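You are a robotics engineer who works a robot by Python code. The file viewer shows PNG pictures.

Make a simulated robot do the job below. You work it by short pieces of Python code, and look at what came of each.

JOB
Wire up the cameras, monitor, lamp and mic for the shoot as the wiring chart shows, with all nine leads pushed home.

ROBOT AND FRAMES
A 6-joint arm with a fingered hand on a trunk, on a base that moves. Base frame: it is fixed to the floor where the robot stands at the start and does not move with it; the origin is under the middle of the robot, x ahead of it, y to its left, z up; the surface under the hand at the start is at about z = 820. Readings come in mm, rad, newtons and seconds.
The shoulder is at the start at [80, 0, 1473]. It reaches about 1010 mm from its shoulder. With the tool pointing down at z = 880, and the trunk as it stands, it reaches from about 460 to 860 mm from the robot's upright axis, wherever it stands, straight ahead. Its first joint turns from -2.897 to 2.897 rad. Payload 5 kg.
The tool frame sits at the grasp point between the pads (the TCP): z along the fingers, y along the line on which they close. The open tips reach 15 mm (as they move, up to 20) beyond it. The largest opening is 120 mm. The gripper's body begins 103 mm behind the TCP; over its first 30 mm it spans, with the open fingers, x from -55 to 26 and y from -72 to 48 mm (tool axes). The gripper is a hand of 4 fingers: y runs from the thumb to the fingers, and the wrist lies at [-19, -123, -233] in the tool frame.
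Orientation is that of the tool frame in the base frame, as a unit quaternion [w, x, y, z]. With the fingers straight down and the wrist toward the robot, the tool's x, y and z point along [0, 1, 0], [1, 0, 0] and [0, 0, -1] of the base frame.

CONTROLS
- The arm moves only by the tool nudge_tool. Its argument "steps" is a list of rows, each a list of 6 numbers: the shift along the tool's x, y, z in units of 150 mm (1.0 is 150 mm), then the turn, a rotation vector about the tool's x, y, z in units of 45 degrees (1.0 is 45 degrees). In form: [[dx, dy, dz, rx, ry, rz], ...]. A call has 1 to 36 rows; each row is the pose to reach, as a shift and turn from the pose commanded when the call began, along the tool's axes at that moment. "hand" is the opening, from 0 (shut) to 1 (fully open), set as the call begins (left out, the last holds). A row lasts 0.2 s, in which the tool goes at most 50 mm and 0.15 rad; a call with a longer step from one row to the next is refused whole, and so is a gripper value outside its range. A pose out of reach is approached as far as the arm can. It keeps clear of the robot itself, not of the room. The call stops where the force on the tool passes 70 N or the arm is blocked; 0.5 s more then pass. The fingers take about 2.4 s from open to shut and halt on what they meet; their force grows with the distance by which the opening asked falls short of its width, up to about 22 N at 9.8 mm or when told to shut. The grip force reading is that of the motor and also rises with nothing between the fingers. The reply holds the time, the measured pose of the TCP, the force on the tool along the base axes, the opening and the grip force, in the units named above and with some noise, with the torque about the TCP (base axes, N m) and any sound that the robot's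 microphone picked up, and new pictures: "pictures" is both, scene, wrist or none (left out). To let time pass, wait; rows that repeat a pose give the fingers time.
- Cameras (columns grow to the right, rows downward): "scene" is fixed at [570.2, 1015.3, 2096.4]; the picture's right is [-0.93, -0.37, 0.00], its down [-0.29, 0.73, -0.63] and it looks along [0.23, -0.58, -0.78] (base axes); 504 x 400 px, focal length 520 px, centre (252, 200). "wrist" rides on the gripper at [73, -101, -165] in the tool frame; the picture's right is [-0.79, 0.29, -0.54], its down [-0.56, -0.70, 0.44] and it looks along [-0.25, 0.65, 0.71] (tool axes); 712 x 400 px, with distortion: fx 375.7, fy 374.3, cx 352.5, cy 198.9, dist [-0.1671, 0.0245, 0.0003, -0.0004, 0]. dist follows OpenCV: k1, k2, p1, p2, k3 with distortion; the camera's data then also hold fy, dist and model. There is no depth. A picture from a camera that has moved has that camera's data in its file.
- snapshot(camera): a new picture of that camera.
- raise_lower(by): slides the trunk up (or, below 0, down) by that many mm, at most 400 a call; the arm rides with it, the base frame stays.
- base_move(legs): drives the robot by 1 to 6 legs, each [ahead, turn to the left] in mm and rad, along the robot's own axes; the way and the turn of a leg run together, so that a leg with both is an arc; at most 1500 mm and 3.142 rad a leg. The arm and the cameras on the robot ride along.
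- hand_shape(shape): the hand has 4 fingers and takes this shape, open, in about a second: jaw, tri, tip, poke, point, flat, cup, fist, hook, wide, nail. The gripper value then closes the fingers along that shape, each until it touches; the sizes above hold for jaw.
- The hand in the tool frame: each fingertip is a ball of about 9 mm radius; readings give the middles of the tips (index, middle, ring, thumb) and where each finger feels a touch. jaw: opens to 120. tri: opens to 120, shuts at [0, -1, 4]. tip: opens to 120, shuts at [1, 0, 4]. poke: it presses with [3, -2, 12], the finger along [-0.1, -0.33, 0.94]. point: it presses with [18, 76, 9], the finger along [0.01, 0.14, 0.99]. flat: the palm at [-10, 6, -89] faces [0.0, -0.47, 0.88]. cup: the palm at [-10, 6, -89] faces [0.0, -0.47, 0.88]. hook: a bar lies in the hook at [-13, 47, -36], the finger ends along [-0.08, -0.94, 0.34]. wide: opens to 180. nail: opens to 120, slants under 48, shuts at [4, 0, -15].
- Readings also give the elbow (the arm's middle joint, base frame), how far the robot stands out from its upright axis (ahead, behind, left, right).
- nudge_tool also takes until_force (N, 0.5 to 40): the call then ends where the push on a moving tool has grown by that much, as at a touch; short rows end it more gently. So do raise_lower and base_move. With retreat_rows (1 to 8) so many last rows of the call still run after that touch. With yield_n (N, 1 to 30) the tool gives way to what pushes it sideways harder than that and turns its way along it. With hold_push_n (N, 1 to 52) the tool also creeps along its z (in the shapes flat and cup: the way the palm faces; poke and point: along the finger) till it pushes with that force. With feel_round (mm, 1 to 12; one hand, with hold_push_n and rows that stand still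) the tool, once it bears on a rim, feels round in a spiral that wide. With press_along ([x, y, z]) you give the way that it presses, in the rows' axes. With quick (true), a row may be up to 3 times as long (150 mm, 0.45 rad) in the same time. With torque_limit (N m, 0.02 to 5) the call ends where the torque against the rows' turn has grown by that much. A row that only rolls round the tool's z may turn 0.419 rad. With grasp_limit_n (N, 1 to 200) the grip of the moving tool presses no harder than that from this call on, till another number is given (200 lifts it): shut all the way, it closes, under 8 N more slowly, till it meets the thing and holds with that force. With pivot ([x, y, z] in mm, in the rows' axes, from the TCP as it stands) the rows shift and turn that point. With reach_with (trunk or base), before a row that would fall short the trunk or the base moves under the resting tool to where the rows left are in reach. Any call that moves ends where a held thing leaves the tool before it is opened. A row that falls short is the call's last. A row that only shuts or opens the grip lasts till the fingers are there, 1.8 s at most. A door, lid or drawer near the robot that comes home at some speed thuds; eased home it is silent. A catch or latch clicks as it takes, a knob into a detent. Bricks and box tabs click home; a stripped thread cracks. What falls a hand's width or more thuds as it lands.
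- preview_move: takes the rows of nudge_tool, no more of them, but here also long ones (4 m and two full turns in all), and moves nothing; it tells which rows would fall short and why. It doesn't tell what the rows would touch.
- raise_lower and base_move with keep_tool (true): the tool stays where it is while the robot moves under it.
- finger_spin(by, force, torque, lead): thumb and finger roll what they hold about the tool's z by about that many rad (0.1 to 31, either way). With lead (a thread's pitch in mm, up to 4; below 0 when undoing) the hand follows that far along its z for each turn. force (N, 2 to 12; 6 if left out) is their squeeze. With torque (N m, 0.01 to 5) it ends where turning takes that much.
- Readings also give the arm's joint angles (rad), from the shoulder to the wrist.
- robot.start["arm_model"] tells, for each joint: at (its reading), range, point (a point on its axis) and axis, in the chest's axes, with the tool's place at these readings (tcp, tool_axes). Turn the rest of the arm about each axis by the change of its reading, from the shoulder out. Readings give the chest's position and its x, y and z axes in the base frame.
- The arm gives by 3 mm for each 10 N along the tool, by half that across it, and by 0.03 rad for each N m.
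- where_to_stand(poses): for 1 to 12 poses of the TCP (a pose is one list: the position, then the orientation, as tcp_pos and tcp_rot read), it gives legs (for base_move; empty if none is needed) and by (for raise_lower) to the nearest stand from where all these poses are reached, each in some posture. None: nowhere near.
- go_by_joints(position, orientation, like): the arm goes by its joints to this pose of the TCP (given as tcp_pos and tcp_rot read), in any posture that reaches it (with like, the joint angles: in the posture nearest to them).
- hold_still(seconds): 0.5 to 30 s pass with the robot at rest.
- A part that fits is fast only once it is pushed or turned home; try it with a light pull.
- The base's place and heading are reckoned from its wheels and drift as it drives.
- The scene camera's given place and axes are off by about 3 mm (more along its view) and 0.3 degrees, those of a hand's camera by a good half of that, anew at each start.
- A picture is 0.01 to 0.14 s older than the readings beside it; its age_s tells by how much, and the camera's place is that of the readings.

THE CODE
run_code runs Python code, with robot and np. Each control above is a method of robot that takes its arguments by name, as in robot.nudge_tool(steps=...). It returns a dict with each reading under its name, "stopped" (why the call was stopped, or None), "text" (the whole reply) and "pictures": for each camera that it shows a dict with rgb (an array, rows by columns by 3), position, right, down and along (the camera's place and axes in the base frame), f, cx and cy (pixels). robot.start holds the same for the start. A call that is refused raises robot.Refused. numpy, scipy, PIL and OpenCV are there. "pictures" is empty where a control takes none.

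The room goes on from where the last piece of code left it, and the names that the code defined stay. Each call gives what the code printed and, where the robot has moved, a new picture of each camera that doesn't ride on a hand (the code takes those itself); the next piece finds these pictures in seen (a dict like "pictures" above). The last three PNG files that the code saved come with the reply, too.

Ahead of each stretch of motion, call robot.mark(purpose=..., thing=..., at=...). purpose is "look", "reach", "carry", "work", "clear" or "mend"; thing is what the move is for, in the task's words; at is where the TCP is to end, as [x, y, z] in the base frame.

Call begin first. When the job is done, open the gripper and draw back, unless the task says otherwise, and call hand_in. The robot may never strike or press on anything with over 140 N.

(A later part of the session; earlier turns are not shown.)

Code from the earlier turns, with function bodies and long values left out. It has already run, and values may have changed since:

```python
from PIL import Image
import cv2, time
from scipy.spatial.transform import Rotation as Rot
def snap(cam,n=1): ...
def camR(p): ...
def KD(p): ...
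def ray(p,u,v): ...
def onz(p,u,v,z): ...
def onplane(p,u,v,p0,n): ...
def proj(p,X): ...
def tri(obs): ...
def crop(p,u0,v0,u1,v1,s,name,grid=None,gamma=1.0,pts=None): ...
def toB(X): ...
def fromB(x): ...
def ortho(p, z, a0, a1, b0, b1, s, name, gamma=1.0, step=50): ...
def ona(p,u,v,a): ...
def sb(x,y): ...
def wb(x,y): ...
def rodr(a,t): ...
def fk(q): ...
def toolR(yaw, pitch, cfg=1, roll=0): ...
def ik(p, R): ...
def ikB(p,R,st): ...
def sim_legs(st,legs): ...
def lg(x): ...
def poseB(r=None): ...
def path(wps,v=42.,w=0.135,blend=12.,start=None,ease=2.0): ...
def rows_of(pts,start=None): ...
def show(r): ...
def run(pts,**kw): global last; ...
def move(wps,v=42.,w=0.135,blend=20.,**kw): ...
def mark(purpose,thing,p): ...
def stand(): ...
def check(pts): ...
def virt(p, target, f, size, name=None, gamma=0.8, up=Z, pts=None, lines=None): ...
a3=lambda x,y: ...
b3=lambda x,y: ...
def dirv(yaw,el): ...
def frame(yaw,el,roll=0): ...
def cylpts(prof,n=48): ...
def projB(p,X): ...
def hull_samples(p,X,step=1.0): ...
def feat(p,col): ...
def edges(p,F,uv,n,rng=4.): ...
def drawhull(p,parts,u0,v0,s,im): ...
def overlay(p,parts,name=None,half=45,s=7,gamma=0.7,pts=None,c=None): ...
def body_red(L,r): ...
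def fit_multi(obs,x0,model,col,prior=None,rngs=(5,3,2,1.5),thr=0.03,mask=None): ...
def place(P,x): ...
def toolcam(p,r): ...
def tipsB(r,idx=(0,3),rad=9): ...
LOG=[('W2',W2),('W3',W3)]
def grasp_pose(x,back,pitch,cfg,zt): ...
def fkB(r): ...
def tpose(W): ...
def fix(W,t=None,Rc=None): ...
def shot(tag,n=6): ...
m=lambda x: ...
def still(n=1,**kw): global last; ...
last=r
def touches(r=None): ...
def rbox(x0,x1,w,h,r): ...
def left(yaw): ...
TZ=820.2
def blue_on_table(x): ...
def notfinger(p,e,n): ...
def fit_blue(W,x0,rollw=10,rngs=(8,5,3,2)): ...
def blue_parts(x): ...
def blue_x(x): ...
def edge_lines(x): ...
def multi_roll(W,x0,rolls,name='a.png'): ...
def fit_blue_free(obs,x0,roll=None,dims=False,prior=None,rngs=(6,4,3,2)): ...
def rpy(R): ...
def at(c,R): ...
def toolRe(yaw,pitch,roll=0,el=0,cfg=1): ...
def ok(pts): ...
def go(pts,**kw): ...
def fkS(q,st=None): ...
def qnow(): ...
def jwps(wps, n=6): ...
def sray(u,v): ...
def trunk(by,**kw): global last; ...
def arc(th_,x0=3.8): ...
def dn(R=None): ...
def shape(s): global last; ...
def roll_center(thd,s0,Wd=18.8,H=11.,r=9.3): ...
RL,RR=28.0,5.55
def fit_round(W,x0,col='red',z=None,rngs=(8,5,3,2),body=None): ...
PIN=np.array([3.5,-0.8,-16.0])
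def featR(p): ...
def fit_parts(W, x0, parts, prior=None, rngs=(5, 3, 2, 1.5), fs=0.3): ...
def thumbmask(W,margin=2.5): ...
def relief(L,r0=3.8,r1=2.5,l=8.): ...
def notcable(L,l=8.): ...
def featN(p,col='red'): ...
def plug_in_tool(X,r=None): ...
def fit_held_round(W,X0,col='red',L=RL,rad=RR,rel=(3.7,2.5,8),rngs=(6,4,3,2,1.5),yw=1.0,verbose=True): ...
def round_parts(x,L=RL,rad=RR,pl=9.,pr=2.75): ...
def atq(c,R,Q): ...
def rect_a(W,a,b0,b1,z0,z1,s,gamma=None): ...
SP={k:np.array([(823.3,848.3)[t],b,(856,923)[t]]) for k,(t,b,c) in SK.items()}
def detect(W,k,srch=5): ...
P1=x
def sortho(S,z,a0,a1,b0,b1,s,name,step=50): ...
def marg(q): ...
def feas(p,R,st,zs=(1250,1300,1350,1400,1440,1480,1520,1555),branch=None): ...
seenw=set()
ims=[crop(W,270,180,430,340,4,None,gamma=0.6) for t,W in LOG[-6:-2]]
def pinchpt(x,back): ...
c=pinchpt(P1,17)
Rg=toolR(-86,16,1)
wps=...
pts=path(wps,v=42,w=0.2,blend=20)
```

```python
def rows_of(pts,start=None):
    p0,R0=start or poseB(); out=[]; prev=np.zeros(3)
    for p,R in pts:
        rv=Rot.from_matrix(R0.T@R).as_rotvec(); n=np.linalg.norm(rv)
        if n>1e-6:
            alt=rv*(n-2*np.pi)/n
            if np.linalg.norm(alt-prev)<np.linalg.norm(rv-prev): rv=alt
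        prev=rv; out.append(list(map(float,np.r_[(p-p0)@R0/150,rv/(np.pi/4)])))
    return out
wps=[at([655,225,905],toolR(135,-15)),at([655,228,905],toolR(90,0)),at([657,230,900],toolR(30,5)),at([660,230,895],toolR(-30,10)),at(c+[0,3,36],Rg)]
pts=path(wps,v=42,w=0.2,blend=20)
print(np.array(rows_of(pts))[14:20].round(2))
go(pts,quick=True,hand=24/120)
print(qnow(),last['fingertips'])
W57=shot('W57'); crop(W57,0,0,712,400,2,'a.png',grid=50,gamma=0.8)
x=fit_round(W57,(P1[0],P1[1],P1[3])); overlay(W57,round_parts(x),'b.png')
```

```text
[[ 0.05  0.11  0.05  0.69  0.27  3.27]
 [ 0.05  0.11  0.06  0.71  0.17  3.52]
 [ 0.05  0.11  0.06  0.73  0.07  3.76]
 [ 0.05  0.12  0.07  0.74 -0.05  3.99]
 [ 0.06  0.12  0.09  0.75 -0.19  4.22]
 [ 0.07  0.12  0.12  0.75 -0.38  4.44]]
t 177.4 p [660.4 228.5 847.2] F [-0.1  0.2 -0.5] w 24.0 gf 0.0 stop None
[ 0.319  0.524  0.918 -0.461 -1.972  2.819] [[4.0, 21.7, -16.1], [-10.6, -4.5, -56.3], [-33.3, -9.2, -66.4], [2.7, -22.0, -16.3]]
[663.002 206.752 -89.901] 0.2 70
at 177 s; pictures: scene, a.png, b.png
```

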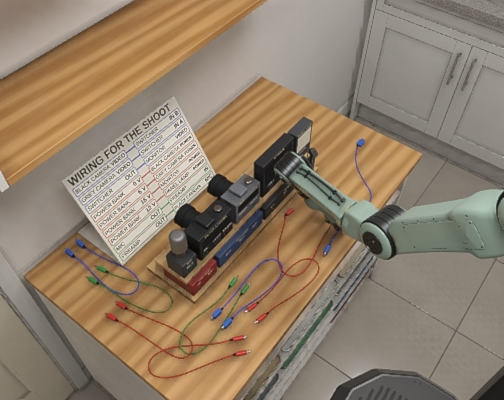

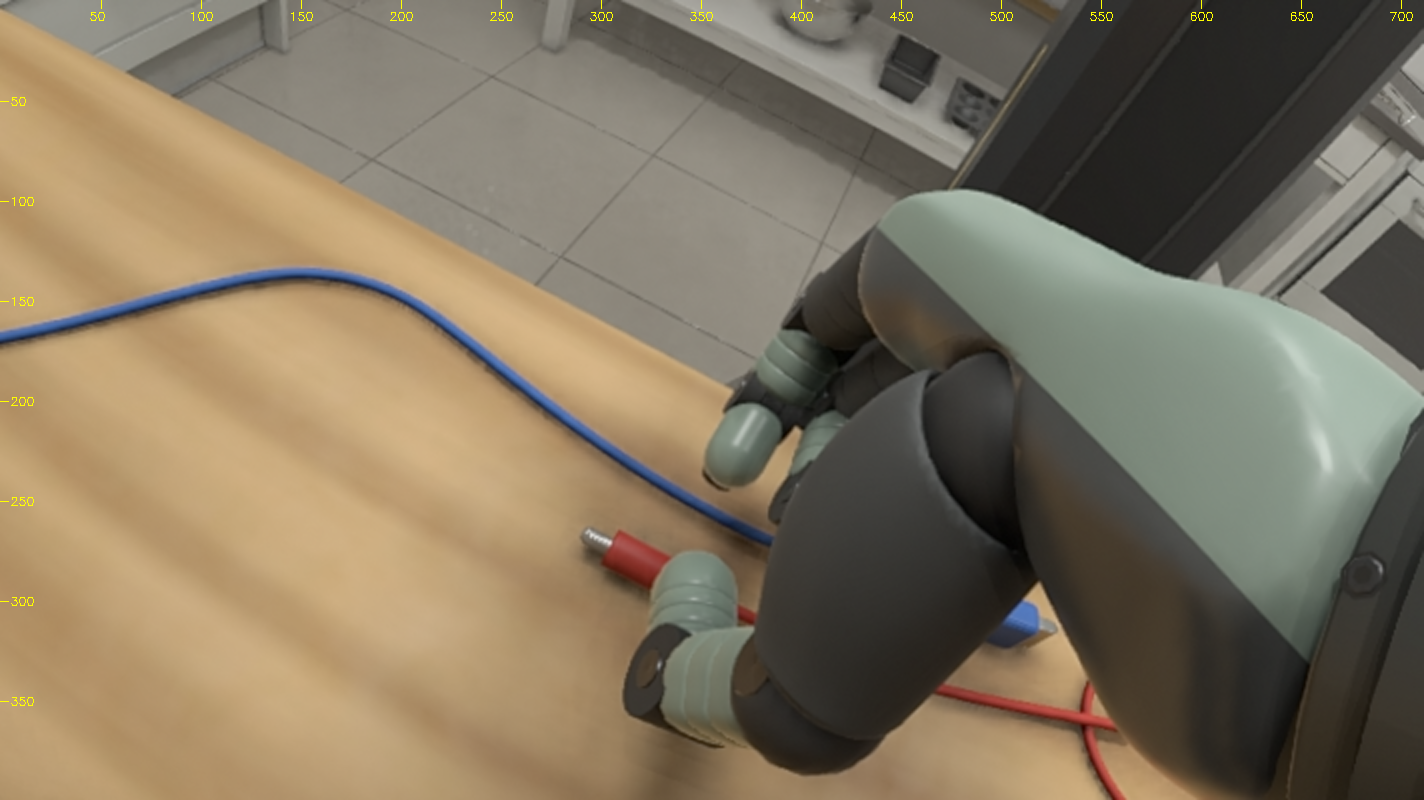

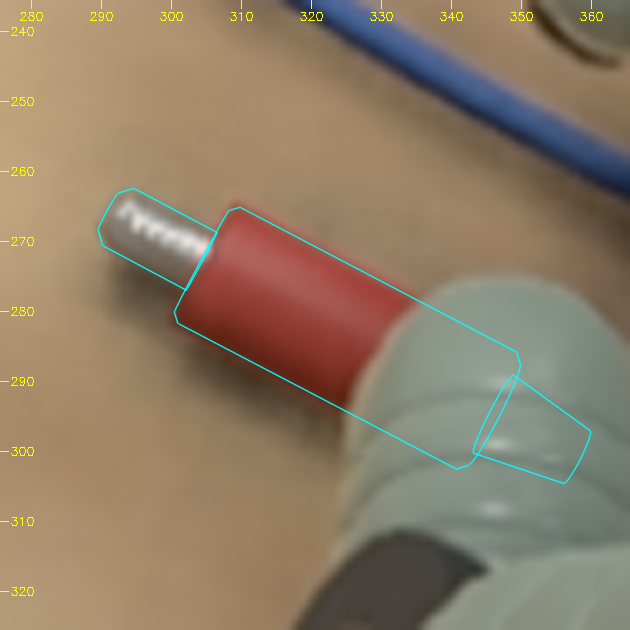

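```python
P1=x; c=pinchpt(P1,17); Rg=toolR(-88,16,1)
def cz(c,z): return np.array([c[0],c[1],z])
pts=path([at(cz(c,840),Rg),at(cz(c,826),Rg)],v=4,blend=5)
go(pts,until_force=3)
p,R=poseB(); print('pinch',(p+R@PIN).round(1),'tips',[(p+R@np.array(t)).round(1) for t in last['fingertips']],last.get('touch'))
W58=shot('W58'); x=fit_round(W58,(P1[0],P1[1],P1[3])); overlay(W58,round_parts(x),'a.png',half=70,s=6)
```

```text
t 180.1 p [661.4 222.4 814.5] F [ 0.5 -0.8  1.8] w 24.9 gf 0.2 stop stopped in row 11: the force on the tool changed by as much as was asked; the commanded pose now lies on the row's line, as far along as the tool got
   | stopped in row 11: the force on the tool changed by as much as was asked; the commanded pose now lies on the row's line, as far along as the tool got
pinch [662.2 223.4 830.8] tips [array([638.8, 222.2, 830. ]), array([665.1, 248.2, 865.7]), array([669. , 272.9, 869.2]), array([683.2, 224.7, 831.1])] None
[661.967 207.117 -88.841] 0.33 119
at 180 s; pictures: scene, a.png
```

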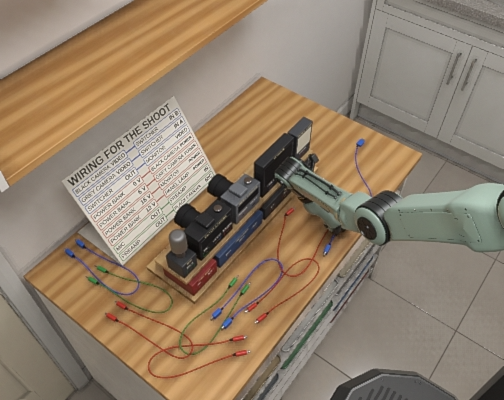

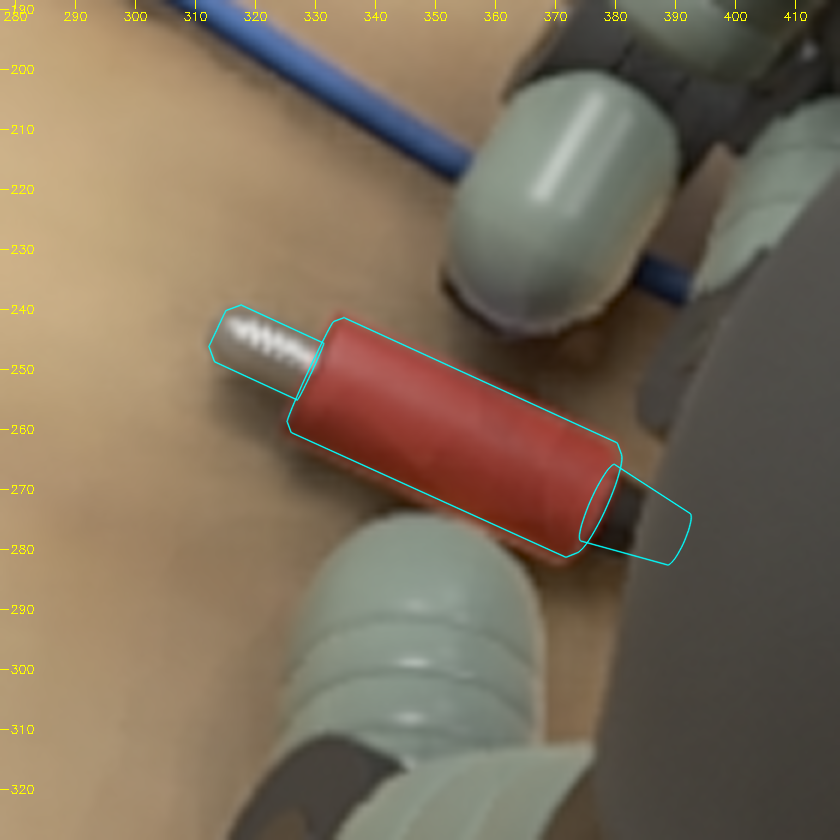

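```python
r=still(2,hand=0,grasp_limit_n=5,hold_push_n=3,press_along=dn())
p,R=poseB(); print('pinch',(p+R@PIN).round(1),last['fingertips']); print({k:v for k,v in last.items() if k not in('text','pictures')}.keys())
W59=shot('W59'); X,D=fit_held_round(W59,np.array([662,207,826,-89,0])); overlay(W59,round_parts(X),'a.png',half=70,s=6)
```

```text
t 182.0 p [661.6 222.5 814.9] F [0.1 0.1 3.7] w 4.8 gf 5.2 stop None
   | mean force: [-0.32, 0.36, 2.26]
   | touch: [[5.4, 4.0, -13.0], -, -, [1.7, -6.7, -12.7]]
pinch [662.3 223.6 831.2] [[4.7, 10.2, -14.6], [-10.5, -3.8, -64.7], [-32.9, -8.3, -73.2], [2.1, -13.3, -15.6]]
dict_keys(['stopped', 'clock', 'tcp_pos', 'tcp_rot', 'contact_force', 'mean force', 'ft_torque', 'width', 'finger_force', 'shape', 'fingertips', 'touch', 'joint angles', 'elbow', "joints allow a turn about the tool's z of", 'trunk travel left (down, up)', 'robot x, y, heading', 'stands out', 'chest position', 'chest axes'])
plug [665.42 207.59 826.79 -84.94  -2.59] sd [0.49 0.16 0.77 1.15 1.74] res 0.23 [94, 2] | pinch 16.2 behind front, axis off pinch [-1.  -1.7  2.7] dir [ 0.946 -0.056  0.319]
at 182 s; pictures: scene, a.png
```

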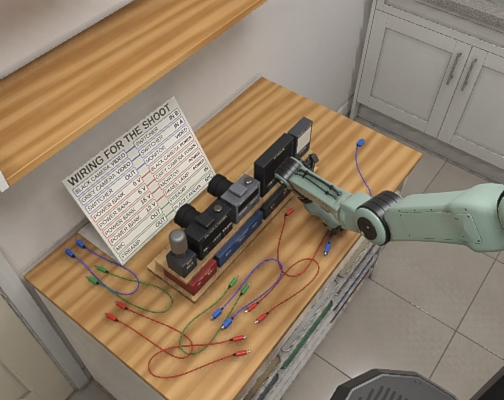

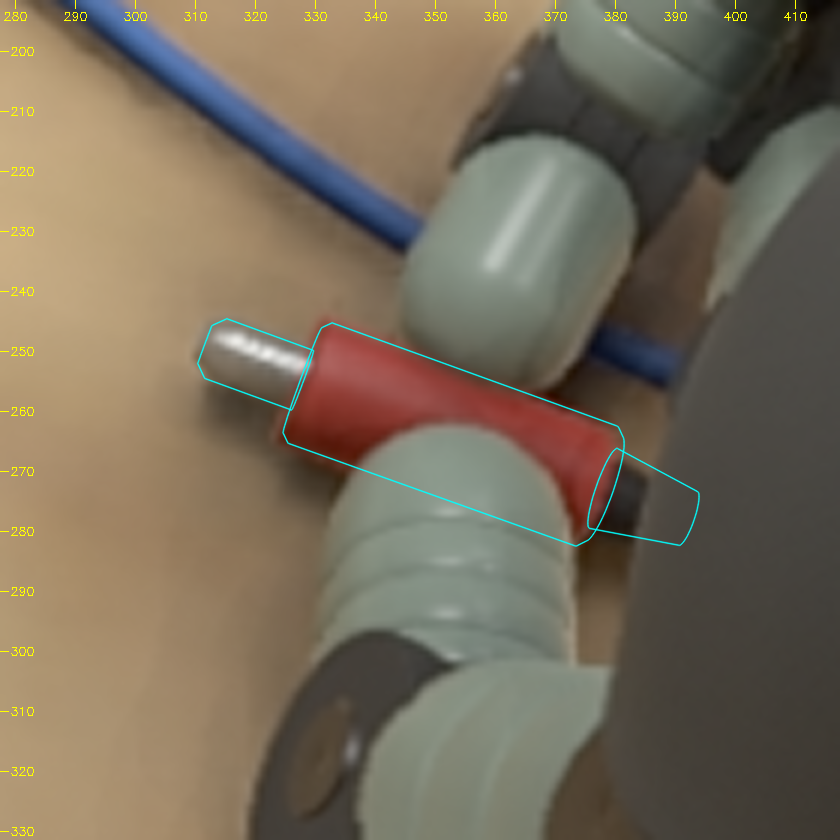

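```python
mark('carry','red lead plug to power bank 15 V',at(SP['15V']-[17,0,0],toolR(0,16))[0])
p,R=poseB()
go([(p+[0,0,5],R),(p+[0,0,12],R),(p+[0,0,18],R)])
print(last['fingertips'])
W60=shot('W60'); X0=X.copy(); X0[2]+=17; X,D=fit_held_round(W60,X0); overlay(W60,round_parts(X),'a.png',half=70,s=6)
```

```text
t 182.9 p [661.1 221.1 831.3] F [-0.7  0.4  0.2] w 4.6 gf 5.0 stop None
   | touch: [[3.6, 3.9, -12.3], -, -, [1.2, -7.3, -13.0]]
[[4.7, 10.2, -14.6], [-10.9, -3.9, -67.7], [-33.3, -6.6, -75.5], [2.1, -13.3, -15.6]]
plug [664.45 206.77 841.62 -88.14 -10.71] sd [0.49 0.19 0.8  1.07 1.61] res 0.31 [91, 9] | pinch 16.0 behind front, axis off pinch [-1.  -2.2  2. ] dir [0.894 0.002 0.447]
at 183 s; pictures: scene, a.png
```

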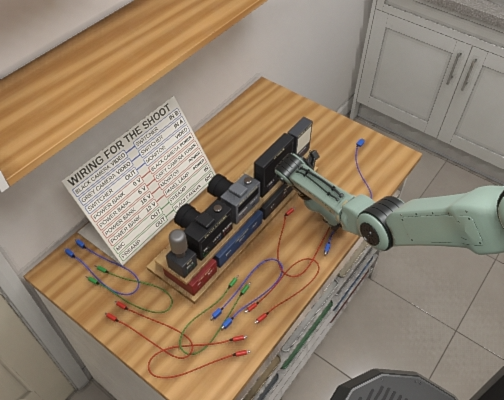

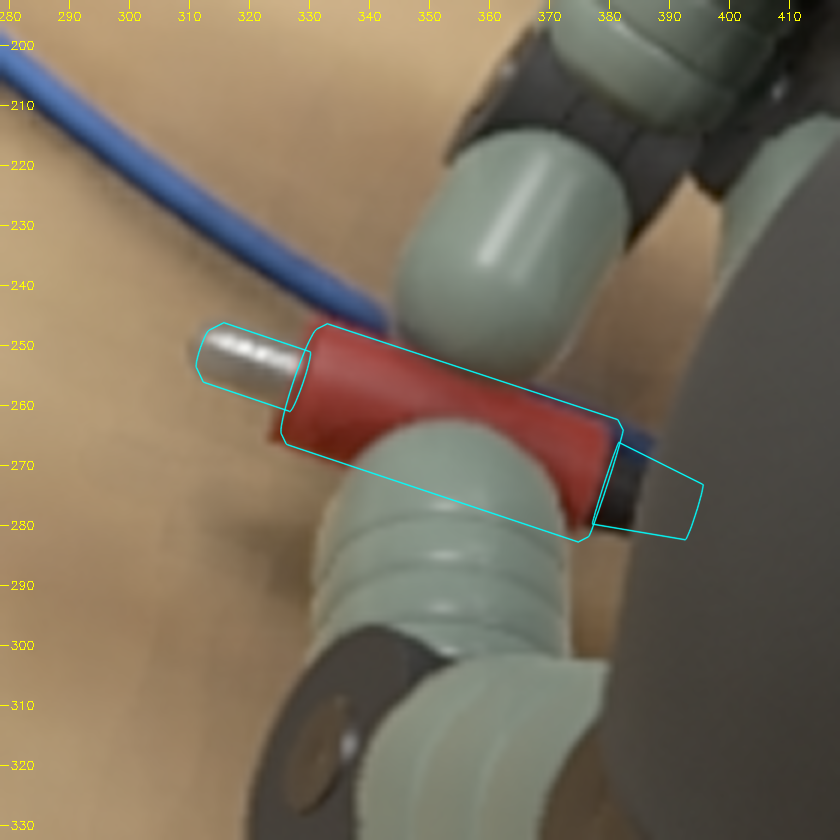

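```python
W60=shot('W60b',16)
ims=[crop(W,300,230,400,295,8,None,gamma=0.7,grid=10) for W in (W58,W59,W60)]
F=feat(W60,'red'); f2=cv2.resize(F[230:295,300:400],None,fx=8,fy=8,interpolation=cv2.INTER_NEAREST); f2=np.clip((f2+0.1)*500,0,255).astype(np.uint8); ims.append(np.dstack([f2]*3))
Image.fromarray(np.vstack([np.hstack(ims[:2]),np.hstack(ims[2:])])).save('a.png')
print(RL,RR)
```

```text
28.0 5.55
at 183 s; pictures: a.png
```

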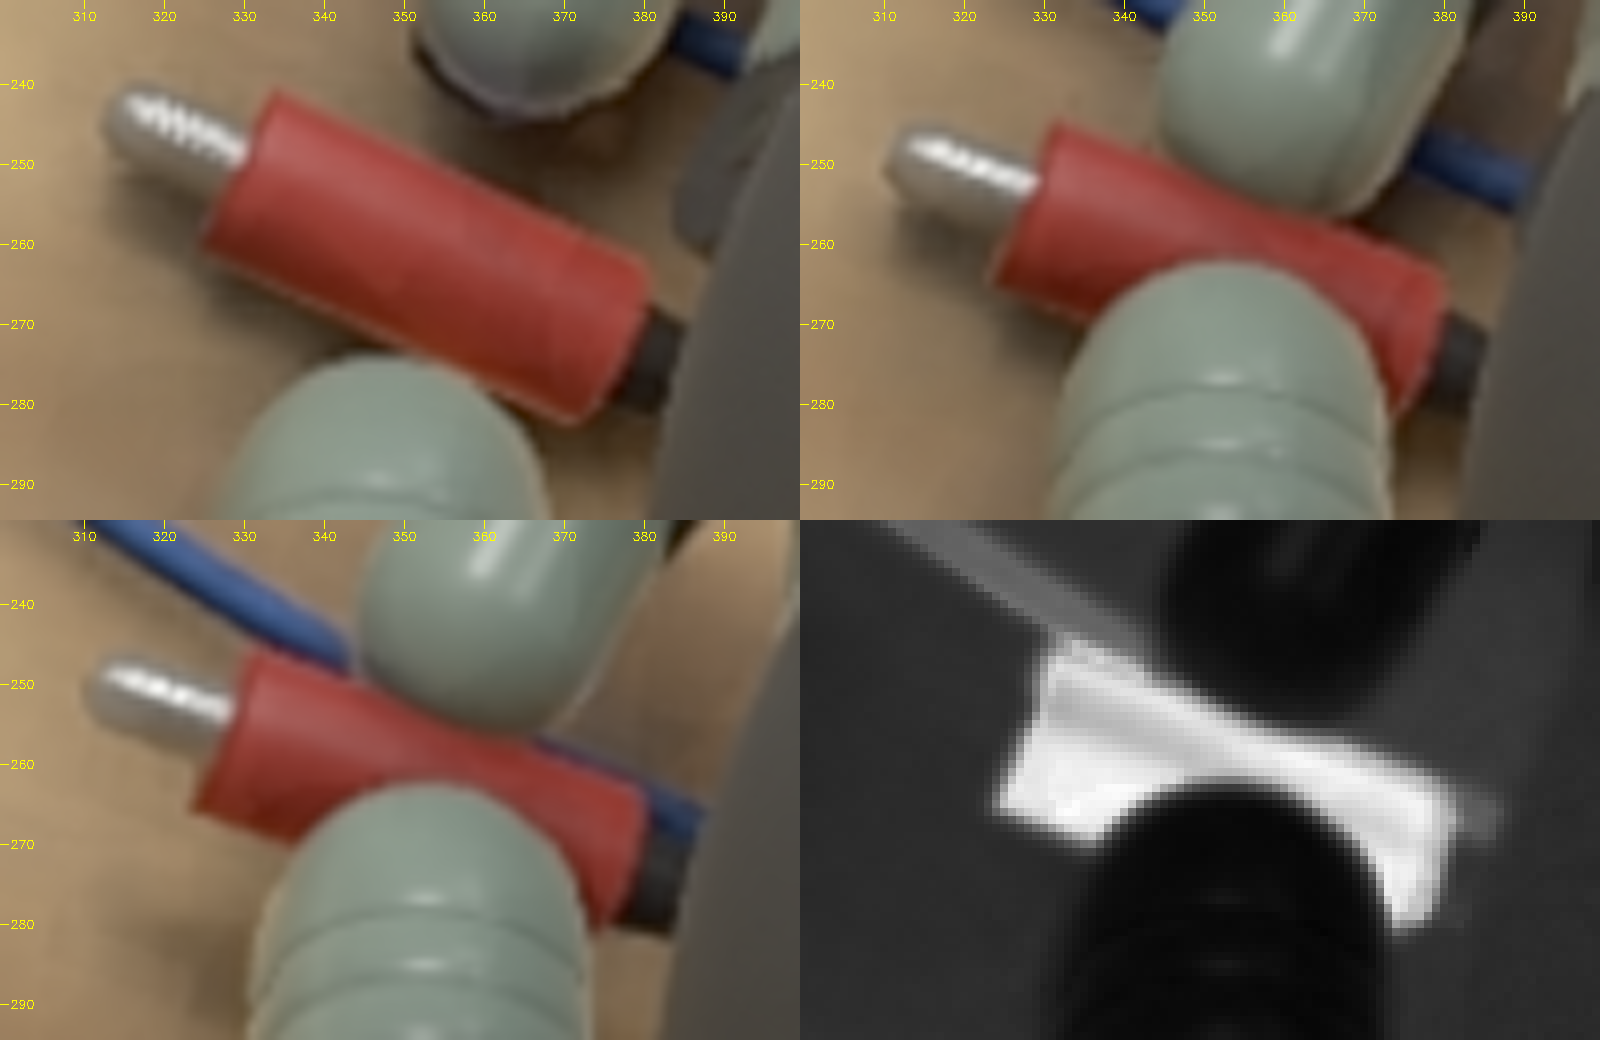

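```python
def feat(p,col):
    im=p['f32']; R,G,B_=im[...,0],im[...,1],im[...,2]; s=R+G+B_+30
    if col=='red': return np.clip(np.minimum((R-2*G+B_)/s+0.02,(R-G)/s-0.04),0.04,0.3)
    if col=='green': return (2*G-R-B_)/s*1.0
    if col=='blue': return (B_-R)/s
p,R=poseB()
go([(p+[0,0,4],R),(p+[0,0,8],R),(p+[0,0,11],R),(p+[0,0,12],R)],hand=0,grasp_limit_n=12)
print(last['fingertips'])
W61=shot('W61',10); X0=X.copy(); X0[2]+=11; X,D=fit_held_round(W61,X0); overlay(W61,round_parts(X),'a.png',half=60,s=7)
```

```text
t 184.1 p [662.1 222.9 842.6] F [-0.4  0.7 -0.1] w 3.4 gf 12.2 stop None
   | touch: [[4.0, 3.3, -11.9], -, -, [2.4, -7.2, -13.2]]
[[5.8, 8.6, -14.0], [-11.0, -3.1, -68.7], [-33.8, -4.6, -78.2], [2.6, -14.3, -16.4]]
plug [666.11 207.77 853.88 -83.57   1.23] sd [0.46 0.19 0.76 2.25 3.55] res 0.25 [95, 1] | pinch 15.3 behind front, axis off pinch [-1.2 -0.3  4.7] dir [ 0.964 -0.082  0.253]
at 184 s; pictures: scene, a.png
```

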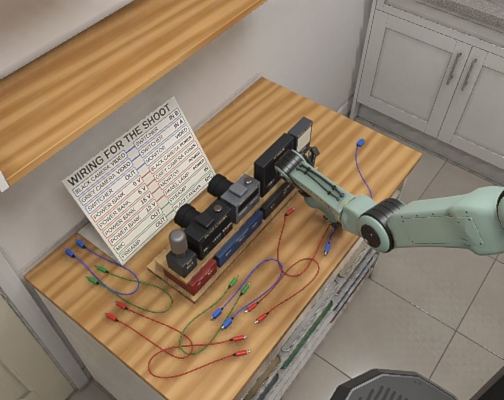

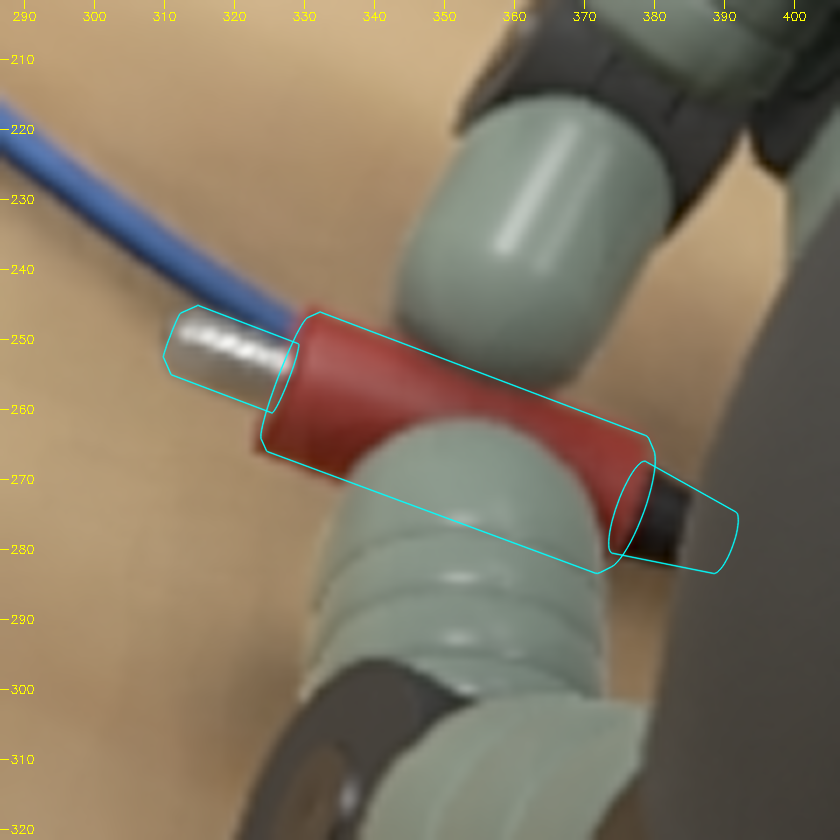

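```python
wps=[at([665,190,885],toolR(-80,16)),at([680,90,950],toolR(-55,16)),at([690,-20,1000],toolR(-35,16))]
pts=path(wps,v=30,w=0.1,blend=20); q=check(pts)
go(pts)
W62=shot('W62',6); overlay(W62,[tipsB(last)[0]],'b.png',half=70,s=6,c=np.array([345,255]))
S=snap('scene',8); sortho(S,TZ+4,540,900,-200,950,1.4,'a.png');
```

```text
n 12 qmin [ 0.34  0.47  0.86 -0.71 -1.95  1.56] qmax [ 0.68  0.55  1.3  -0.45 -1.54  2.84] nan 0 maxstep 0.15
t 187.0 p [693.  -23.4 983.8] F [-0.3  0.  -0.2] w 3.2 gf 11.8 stop None
   | touch: [[4.4, 2.9, -11.2], -, -, [3.2, -7.2, -12.8]]
at 187 s; pictures: scene, b.png, a.png
```

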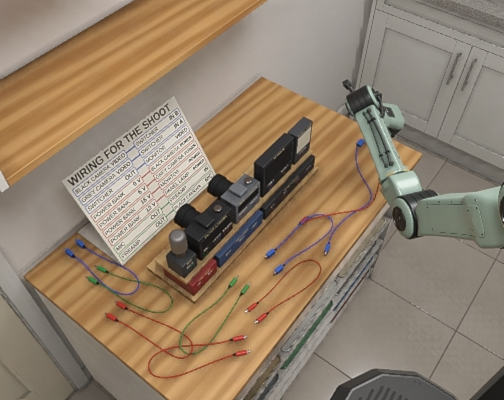

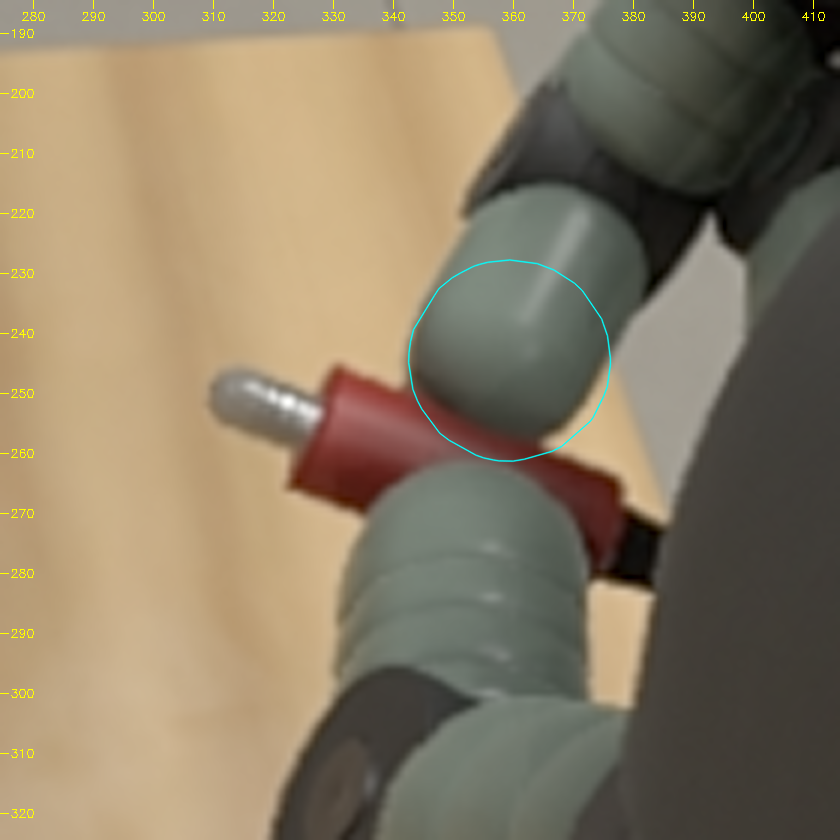

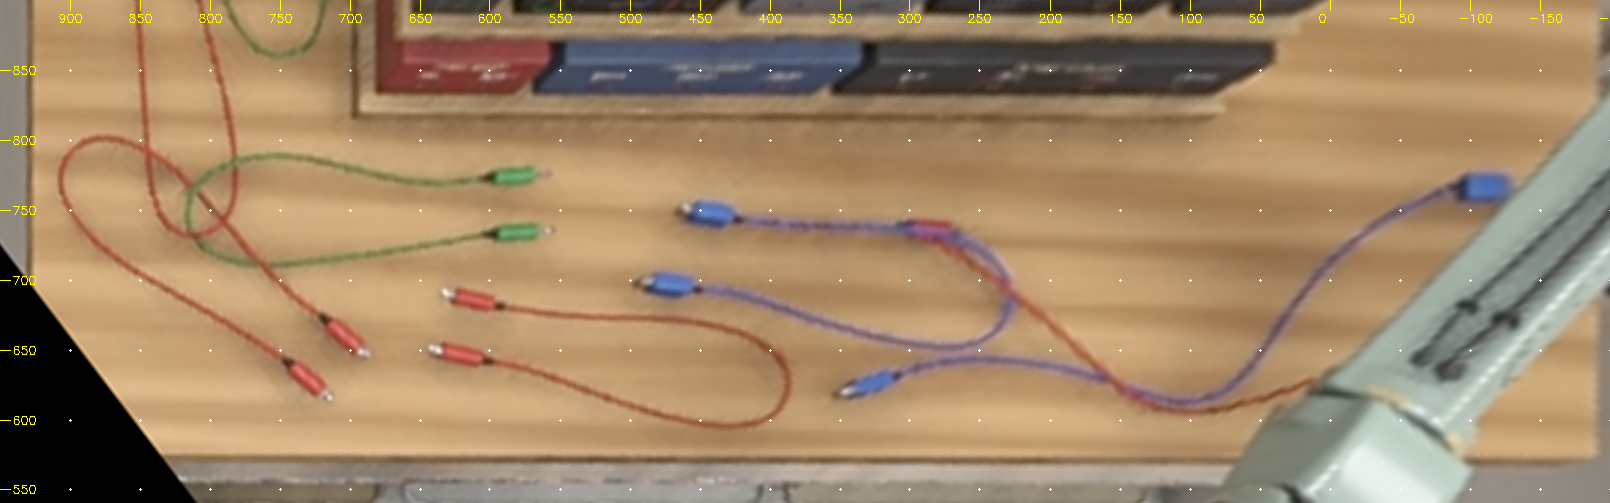

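```python
S=snap('scene',30); crop(S,280,185,380,255,13,'a.png',grid=10,gamma=0.9)
crop(W62,0,0,712,400,2,'b.png',grid=50,gamma=0.8)
```

```text
at 187 s; pictures: a.png, b.png
```

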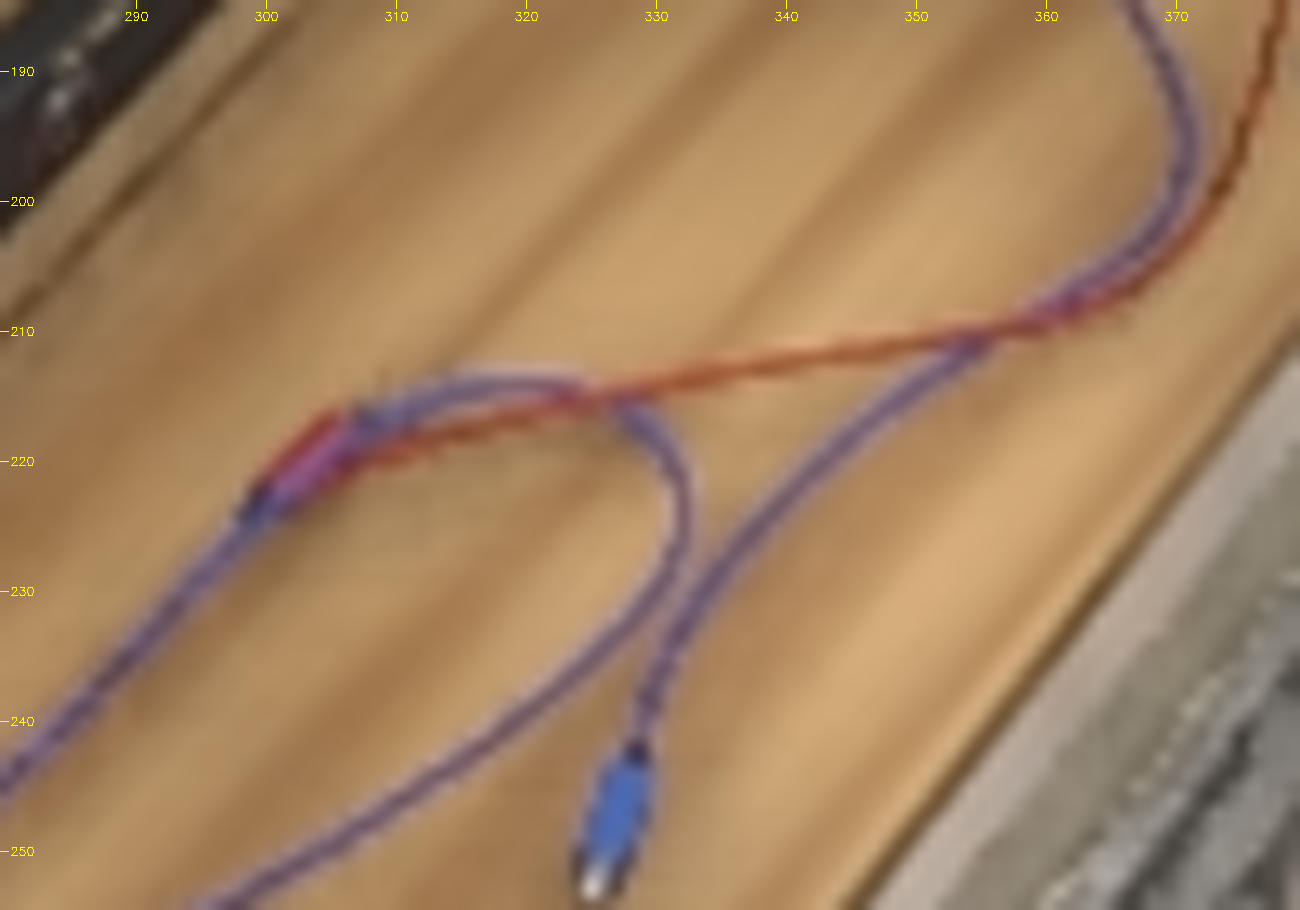

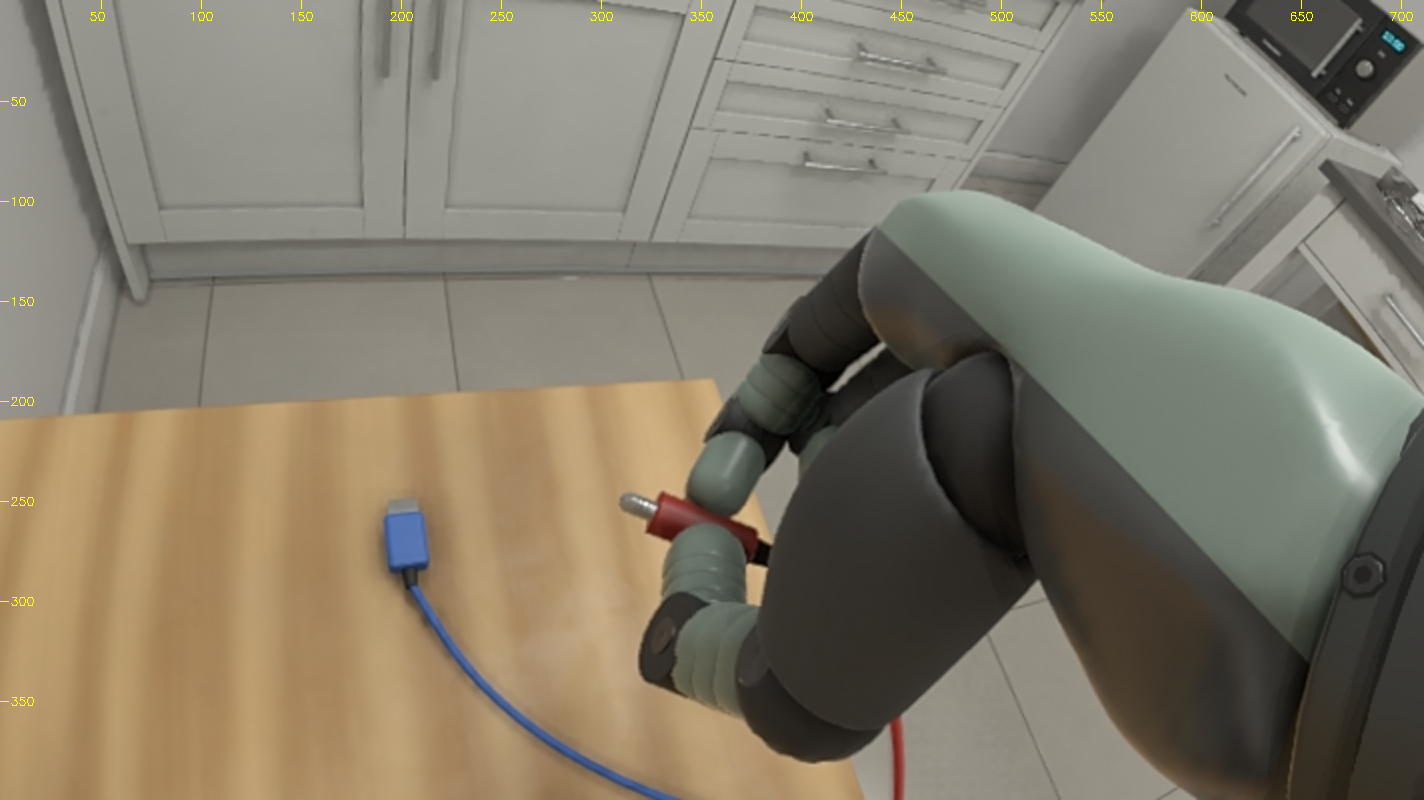

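```python
for c_,y,pt in(([700,40,1150],-20,30),([700,40,1270],-20,40),([700,60,1330],-10,45),([700,100,1350],0,45),([690,-90,1000],0,25),([690,-60,1100],-10,30),([760,133,880],0,18),([806,133,856],0,18)):
    p,R=at(c_,toolR(y,pt)); print(c_,y,pt,[q.round(2) for q in ikB(p,R,stand()) if q[4]<0])
print(qnow())
```

```text
[700, 40, 1150] -20 30 [array([ 0.65,  0.42,  1.89, -0.5 , -1.63,  1.28])]
[700, 40, 1270] -20 40 [array([ 0.67,  0.53,  2.06, -0.46, -1.75,  1.25])]
[700, 60, 1330] -10 45 [array([ 0.72,  0.59,  2.18, -0.26, -1.81,  1.15])]
[700, 100, 1350] 0 45 [array([ 0.74,  0.6 ,  2.26, -0.11, -1.9 ,  1.06])]
[690, -90, 1000] 0 25 [array([ 0.95,  0.48,  1.34, -0.12, -1.07,  0.83])]
[690, -60, 1100] -10 30 [array([ 0.88,  0.46,  1.64, -0.24, -1.33,  1.05])]
[760, 133, 880] 0 18 [array([ 0.5 ,  0.29,  1.33, -0.5 , -1.1 ,  1.33])]
[806, 133, 856] 0 18 [array([ 0.46,  0.42,  1.06, -0.56, -1.  ,  1.45])]
[ 0.684  0.541  1.283 -0.639 -1.532  1.559]
at 187 s; pictures: none, as the robot has not moved
```

```python
wps=[at([700,20,1130],toolR(-25,28)),at([712,70,1290],toolR(-15,40))]
pts=path(wps,v=32,w=0.1,blend=20)
go(pts)
S=snap('scene',16); crop(S,230,110,430,290,6.5,'a.png',grid=20,gamma=0.9)
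W63=shot('W63',6); crop(W63,0,0,712,400,2,'b.png',grid=50,gamma=0.8)
```

```text
t 190.1 p [ 719.    67.7 1275.1] F [-0.2 -0.6  0.6] w 3.2 gf 12.1 stop None
   | touch: [[2.2, 2.9, -10.4], -, -, [2.0, -6.2, -12.6]]
at 194 s; pictures: scene, a.png, b.png
```

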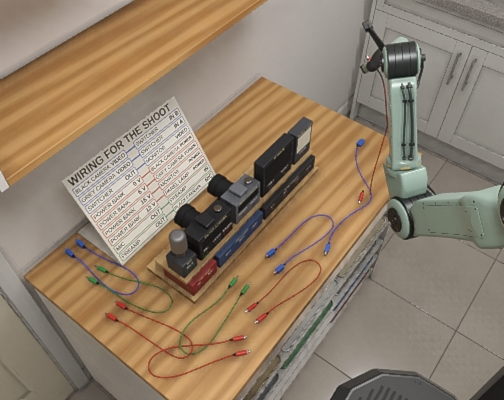

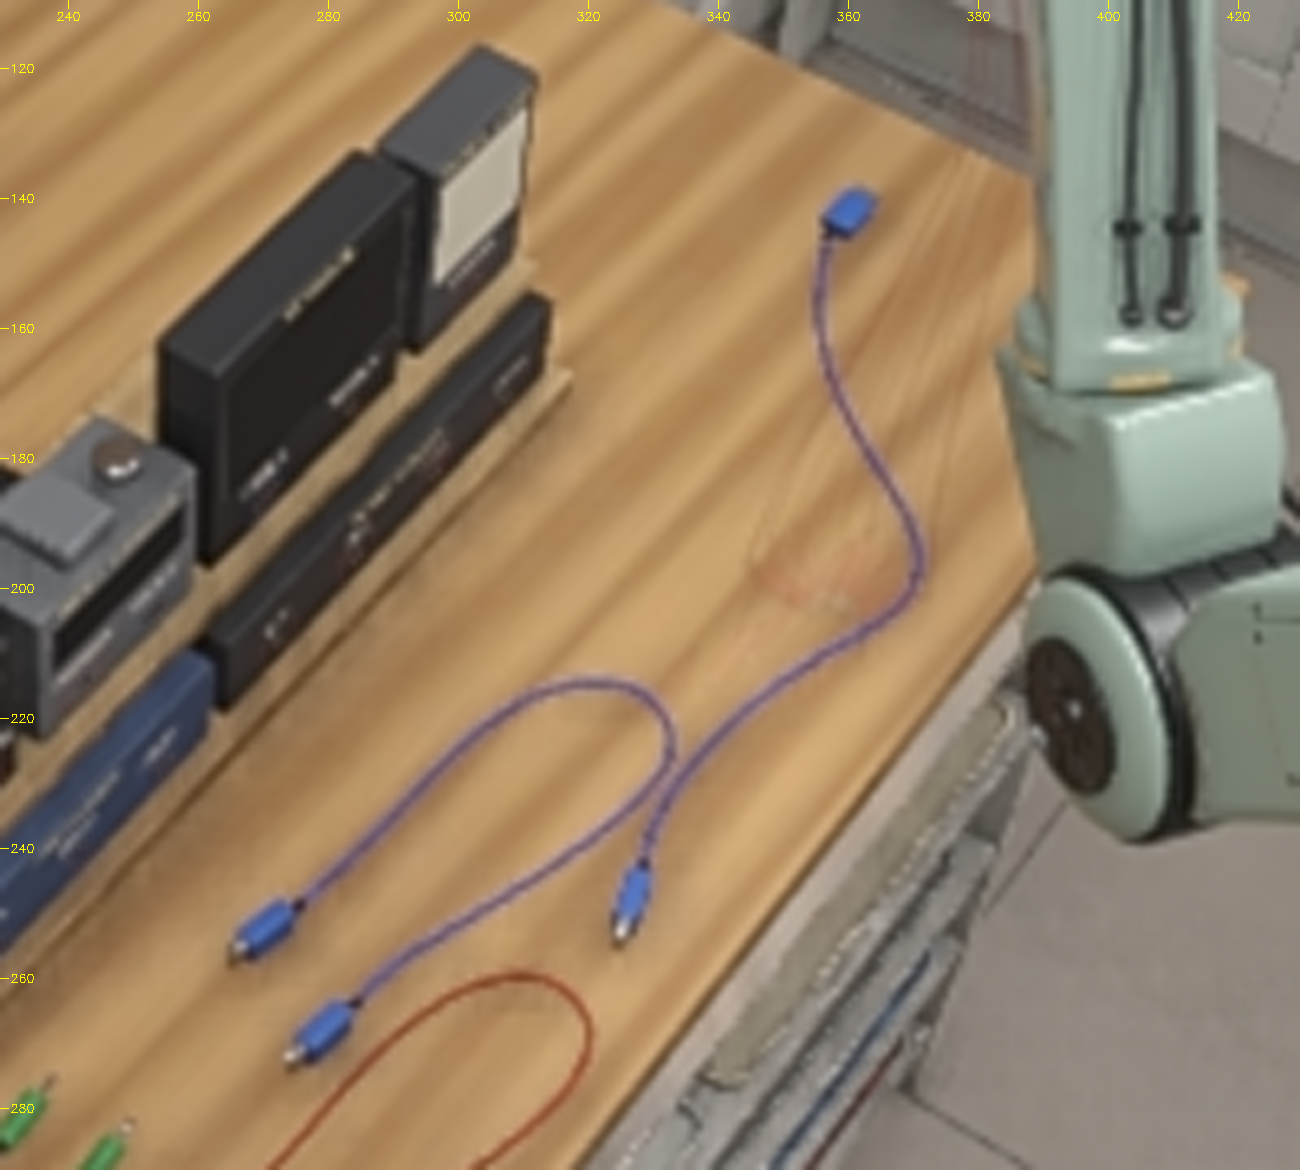

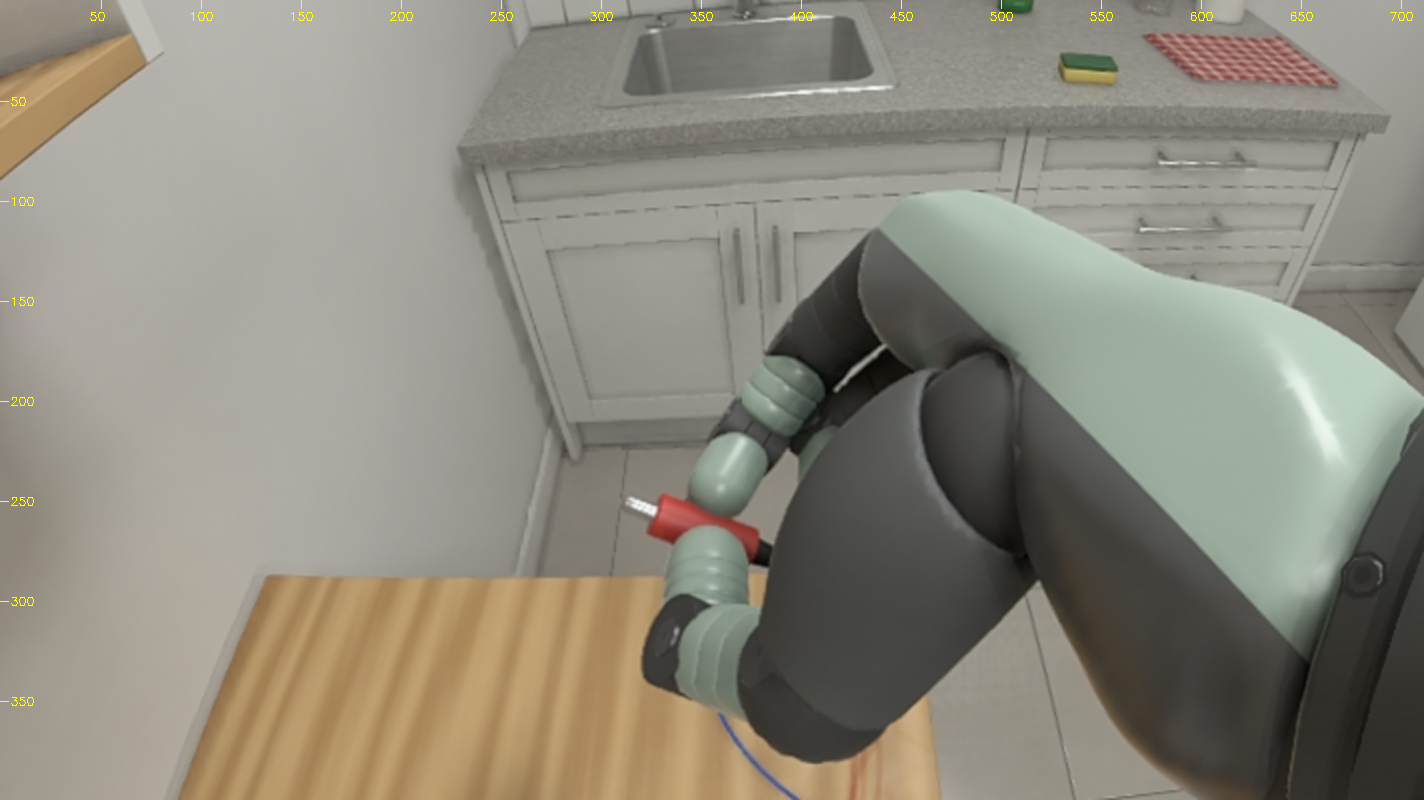

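```python
def son(u,v,z):
    o,d=sray(u,v); return o+d*(z-o[2])/d[2]
for z in(822,840,860): print(son(356,203,z).round(0))
p,R=poseB(); print(p+R@PIN)
wps=[at([820,20,1300],toolR(-5,40)),at([830,20,1265],toolR(0,40)),at([700,25,1140],toolR(0,32)),at([672,80,1080],toolR(0,28)),at([700,133,1010],toolR(0,24)),at([768,134,872],toolR(0,17))]
pts=path(wps,v=26,w=0.1,blend=22); q=check(pts); print(ok(pts))
```

```text
[643. 129. 822.]
[638. 143. 840.]
[632. 159. 860.]
[ 711.829   70.495 1289.572]
n 29 qmin [ 0.49  0.16  1.27 -0.52 -1.79  0.95] qmax [ 0.8   0.73  2.1  -0.14 -1.09  1.35] nan 0 maxstep 0.11
True
at 196 s; pictures: scene
```

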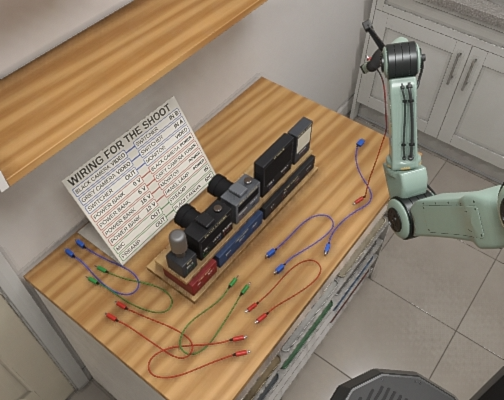

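```python
pts=path([at([740,55,1320],toolR(-10,42)),at([835,0,1315],toolR(0,42))],v=20,w=0.1,blend=25)
go(pts)
ims=[]
for i in range(3):
    S=snap('scene',1); ims.append(crop(S,290,110,390,210,5,None,grid=20,gamma=0.9))
Image.fromarray(np.hstack(ims)).save('a.png')
```

```text
t 200.3 p [ 842.9    1.7 1302.6] F [ 0.1 -0.4  0.1] w 3.0 gf 11.8 stop None
   | touch: [[2.5, 3.1, -10.3], -, -, [2.4, -7.0, -13.3]]
at 201 s; pictures: scene, a.png
```

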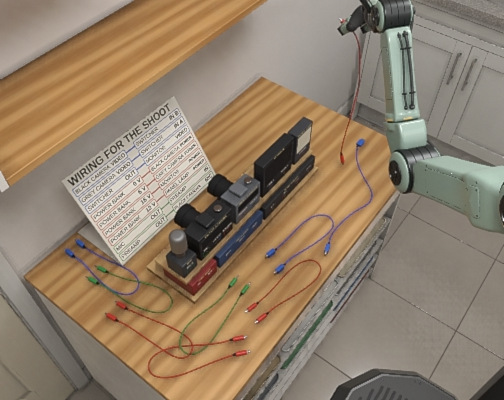

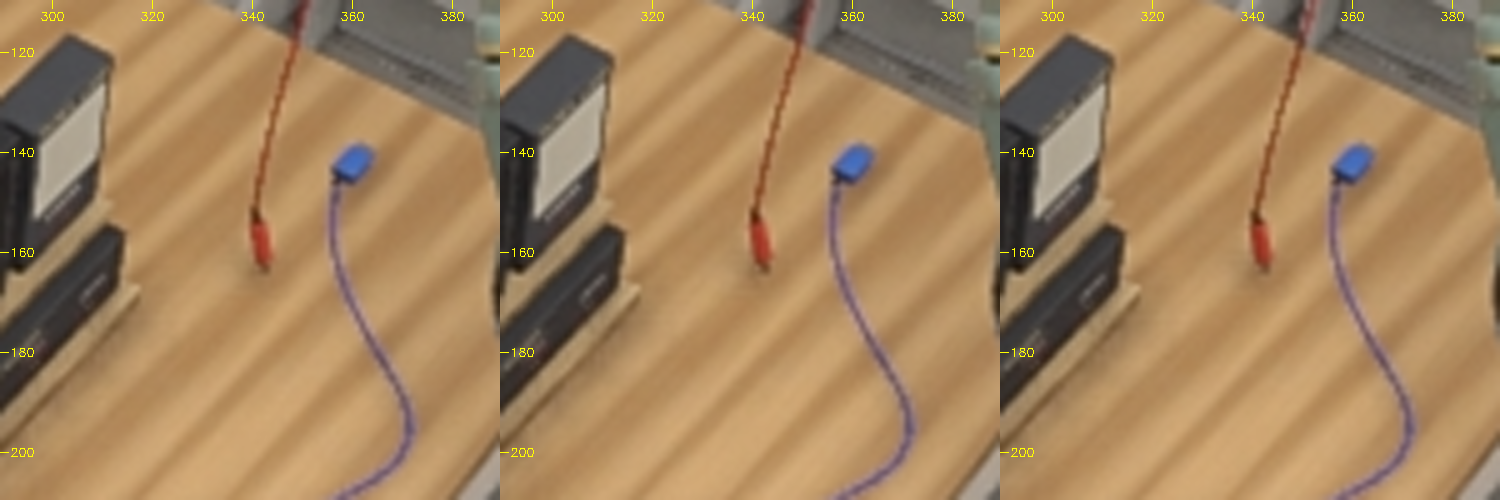

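```python
print(son(342.5,163,825).round(0),son(342.5,163,840).round(0))
wps=[at([895,-5,1318],toolR(0,42)),at([880,-5,1292],toolR(0,42)),at([800,0,1250],toolR(0,38)),at([700,20,1150],toolR(0,32)),at([675,80,1085],toolR(0,28)),at([700,133,1010],toolR(0,24)),at([765,134,872],toolR(0,17))]
pts=path(wps,v=26,w=0.1,blend=16); q=check(pts)
go(pts)
S=snap('scene',6); crop(S,260,110,440,270,6.5,'a.png',grid=20,gamma=0.9)
W64=shot('W64',10); crop(W64,0,0,712,400,2,'b.png',grid=50,gamma=0.7)
```

```text
[763.  11. 825.] [758.  24. 840.]
n 28 qmin [ 0.49  0.15  1.28 -0.52 -1.51  0.94] qmax [ 0.81  0.88  1.98 -0.14 -1.09  1.35] nan 0 maxstep 0.11
t 207.4 p [764.6 131.9 854.5] F [-0.4  0.1  0.3] w 3.0 gf 12.1 stop None
   | touch: [[2.0, 3.5, -8.8], -, -, [4.1, -7.4, -12.5]]
at 207 s; pictures: scene, a.png, b.png
```

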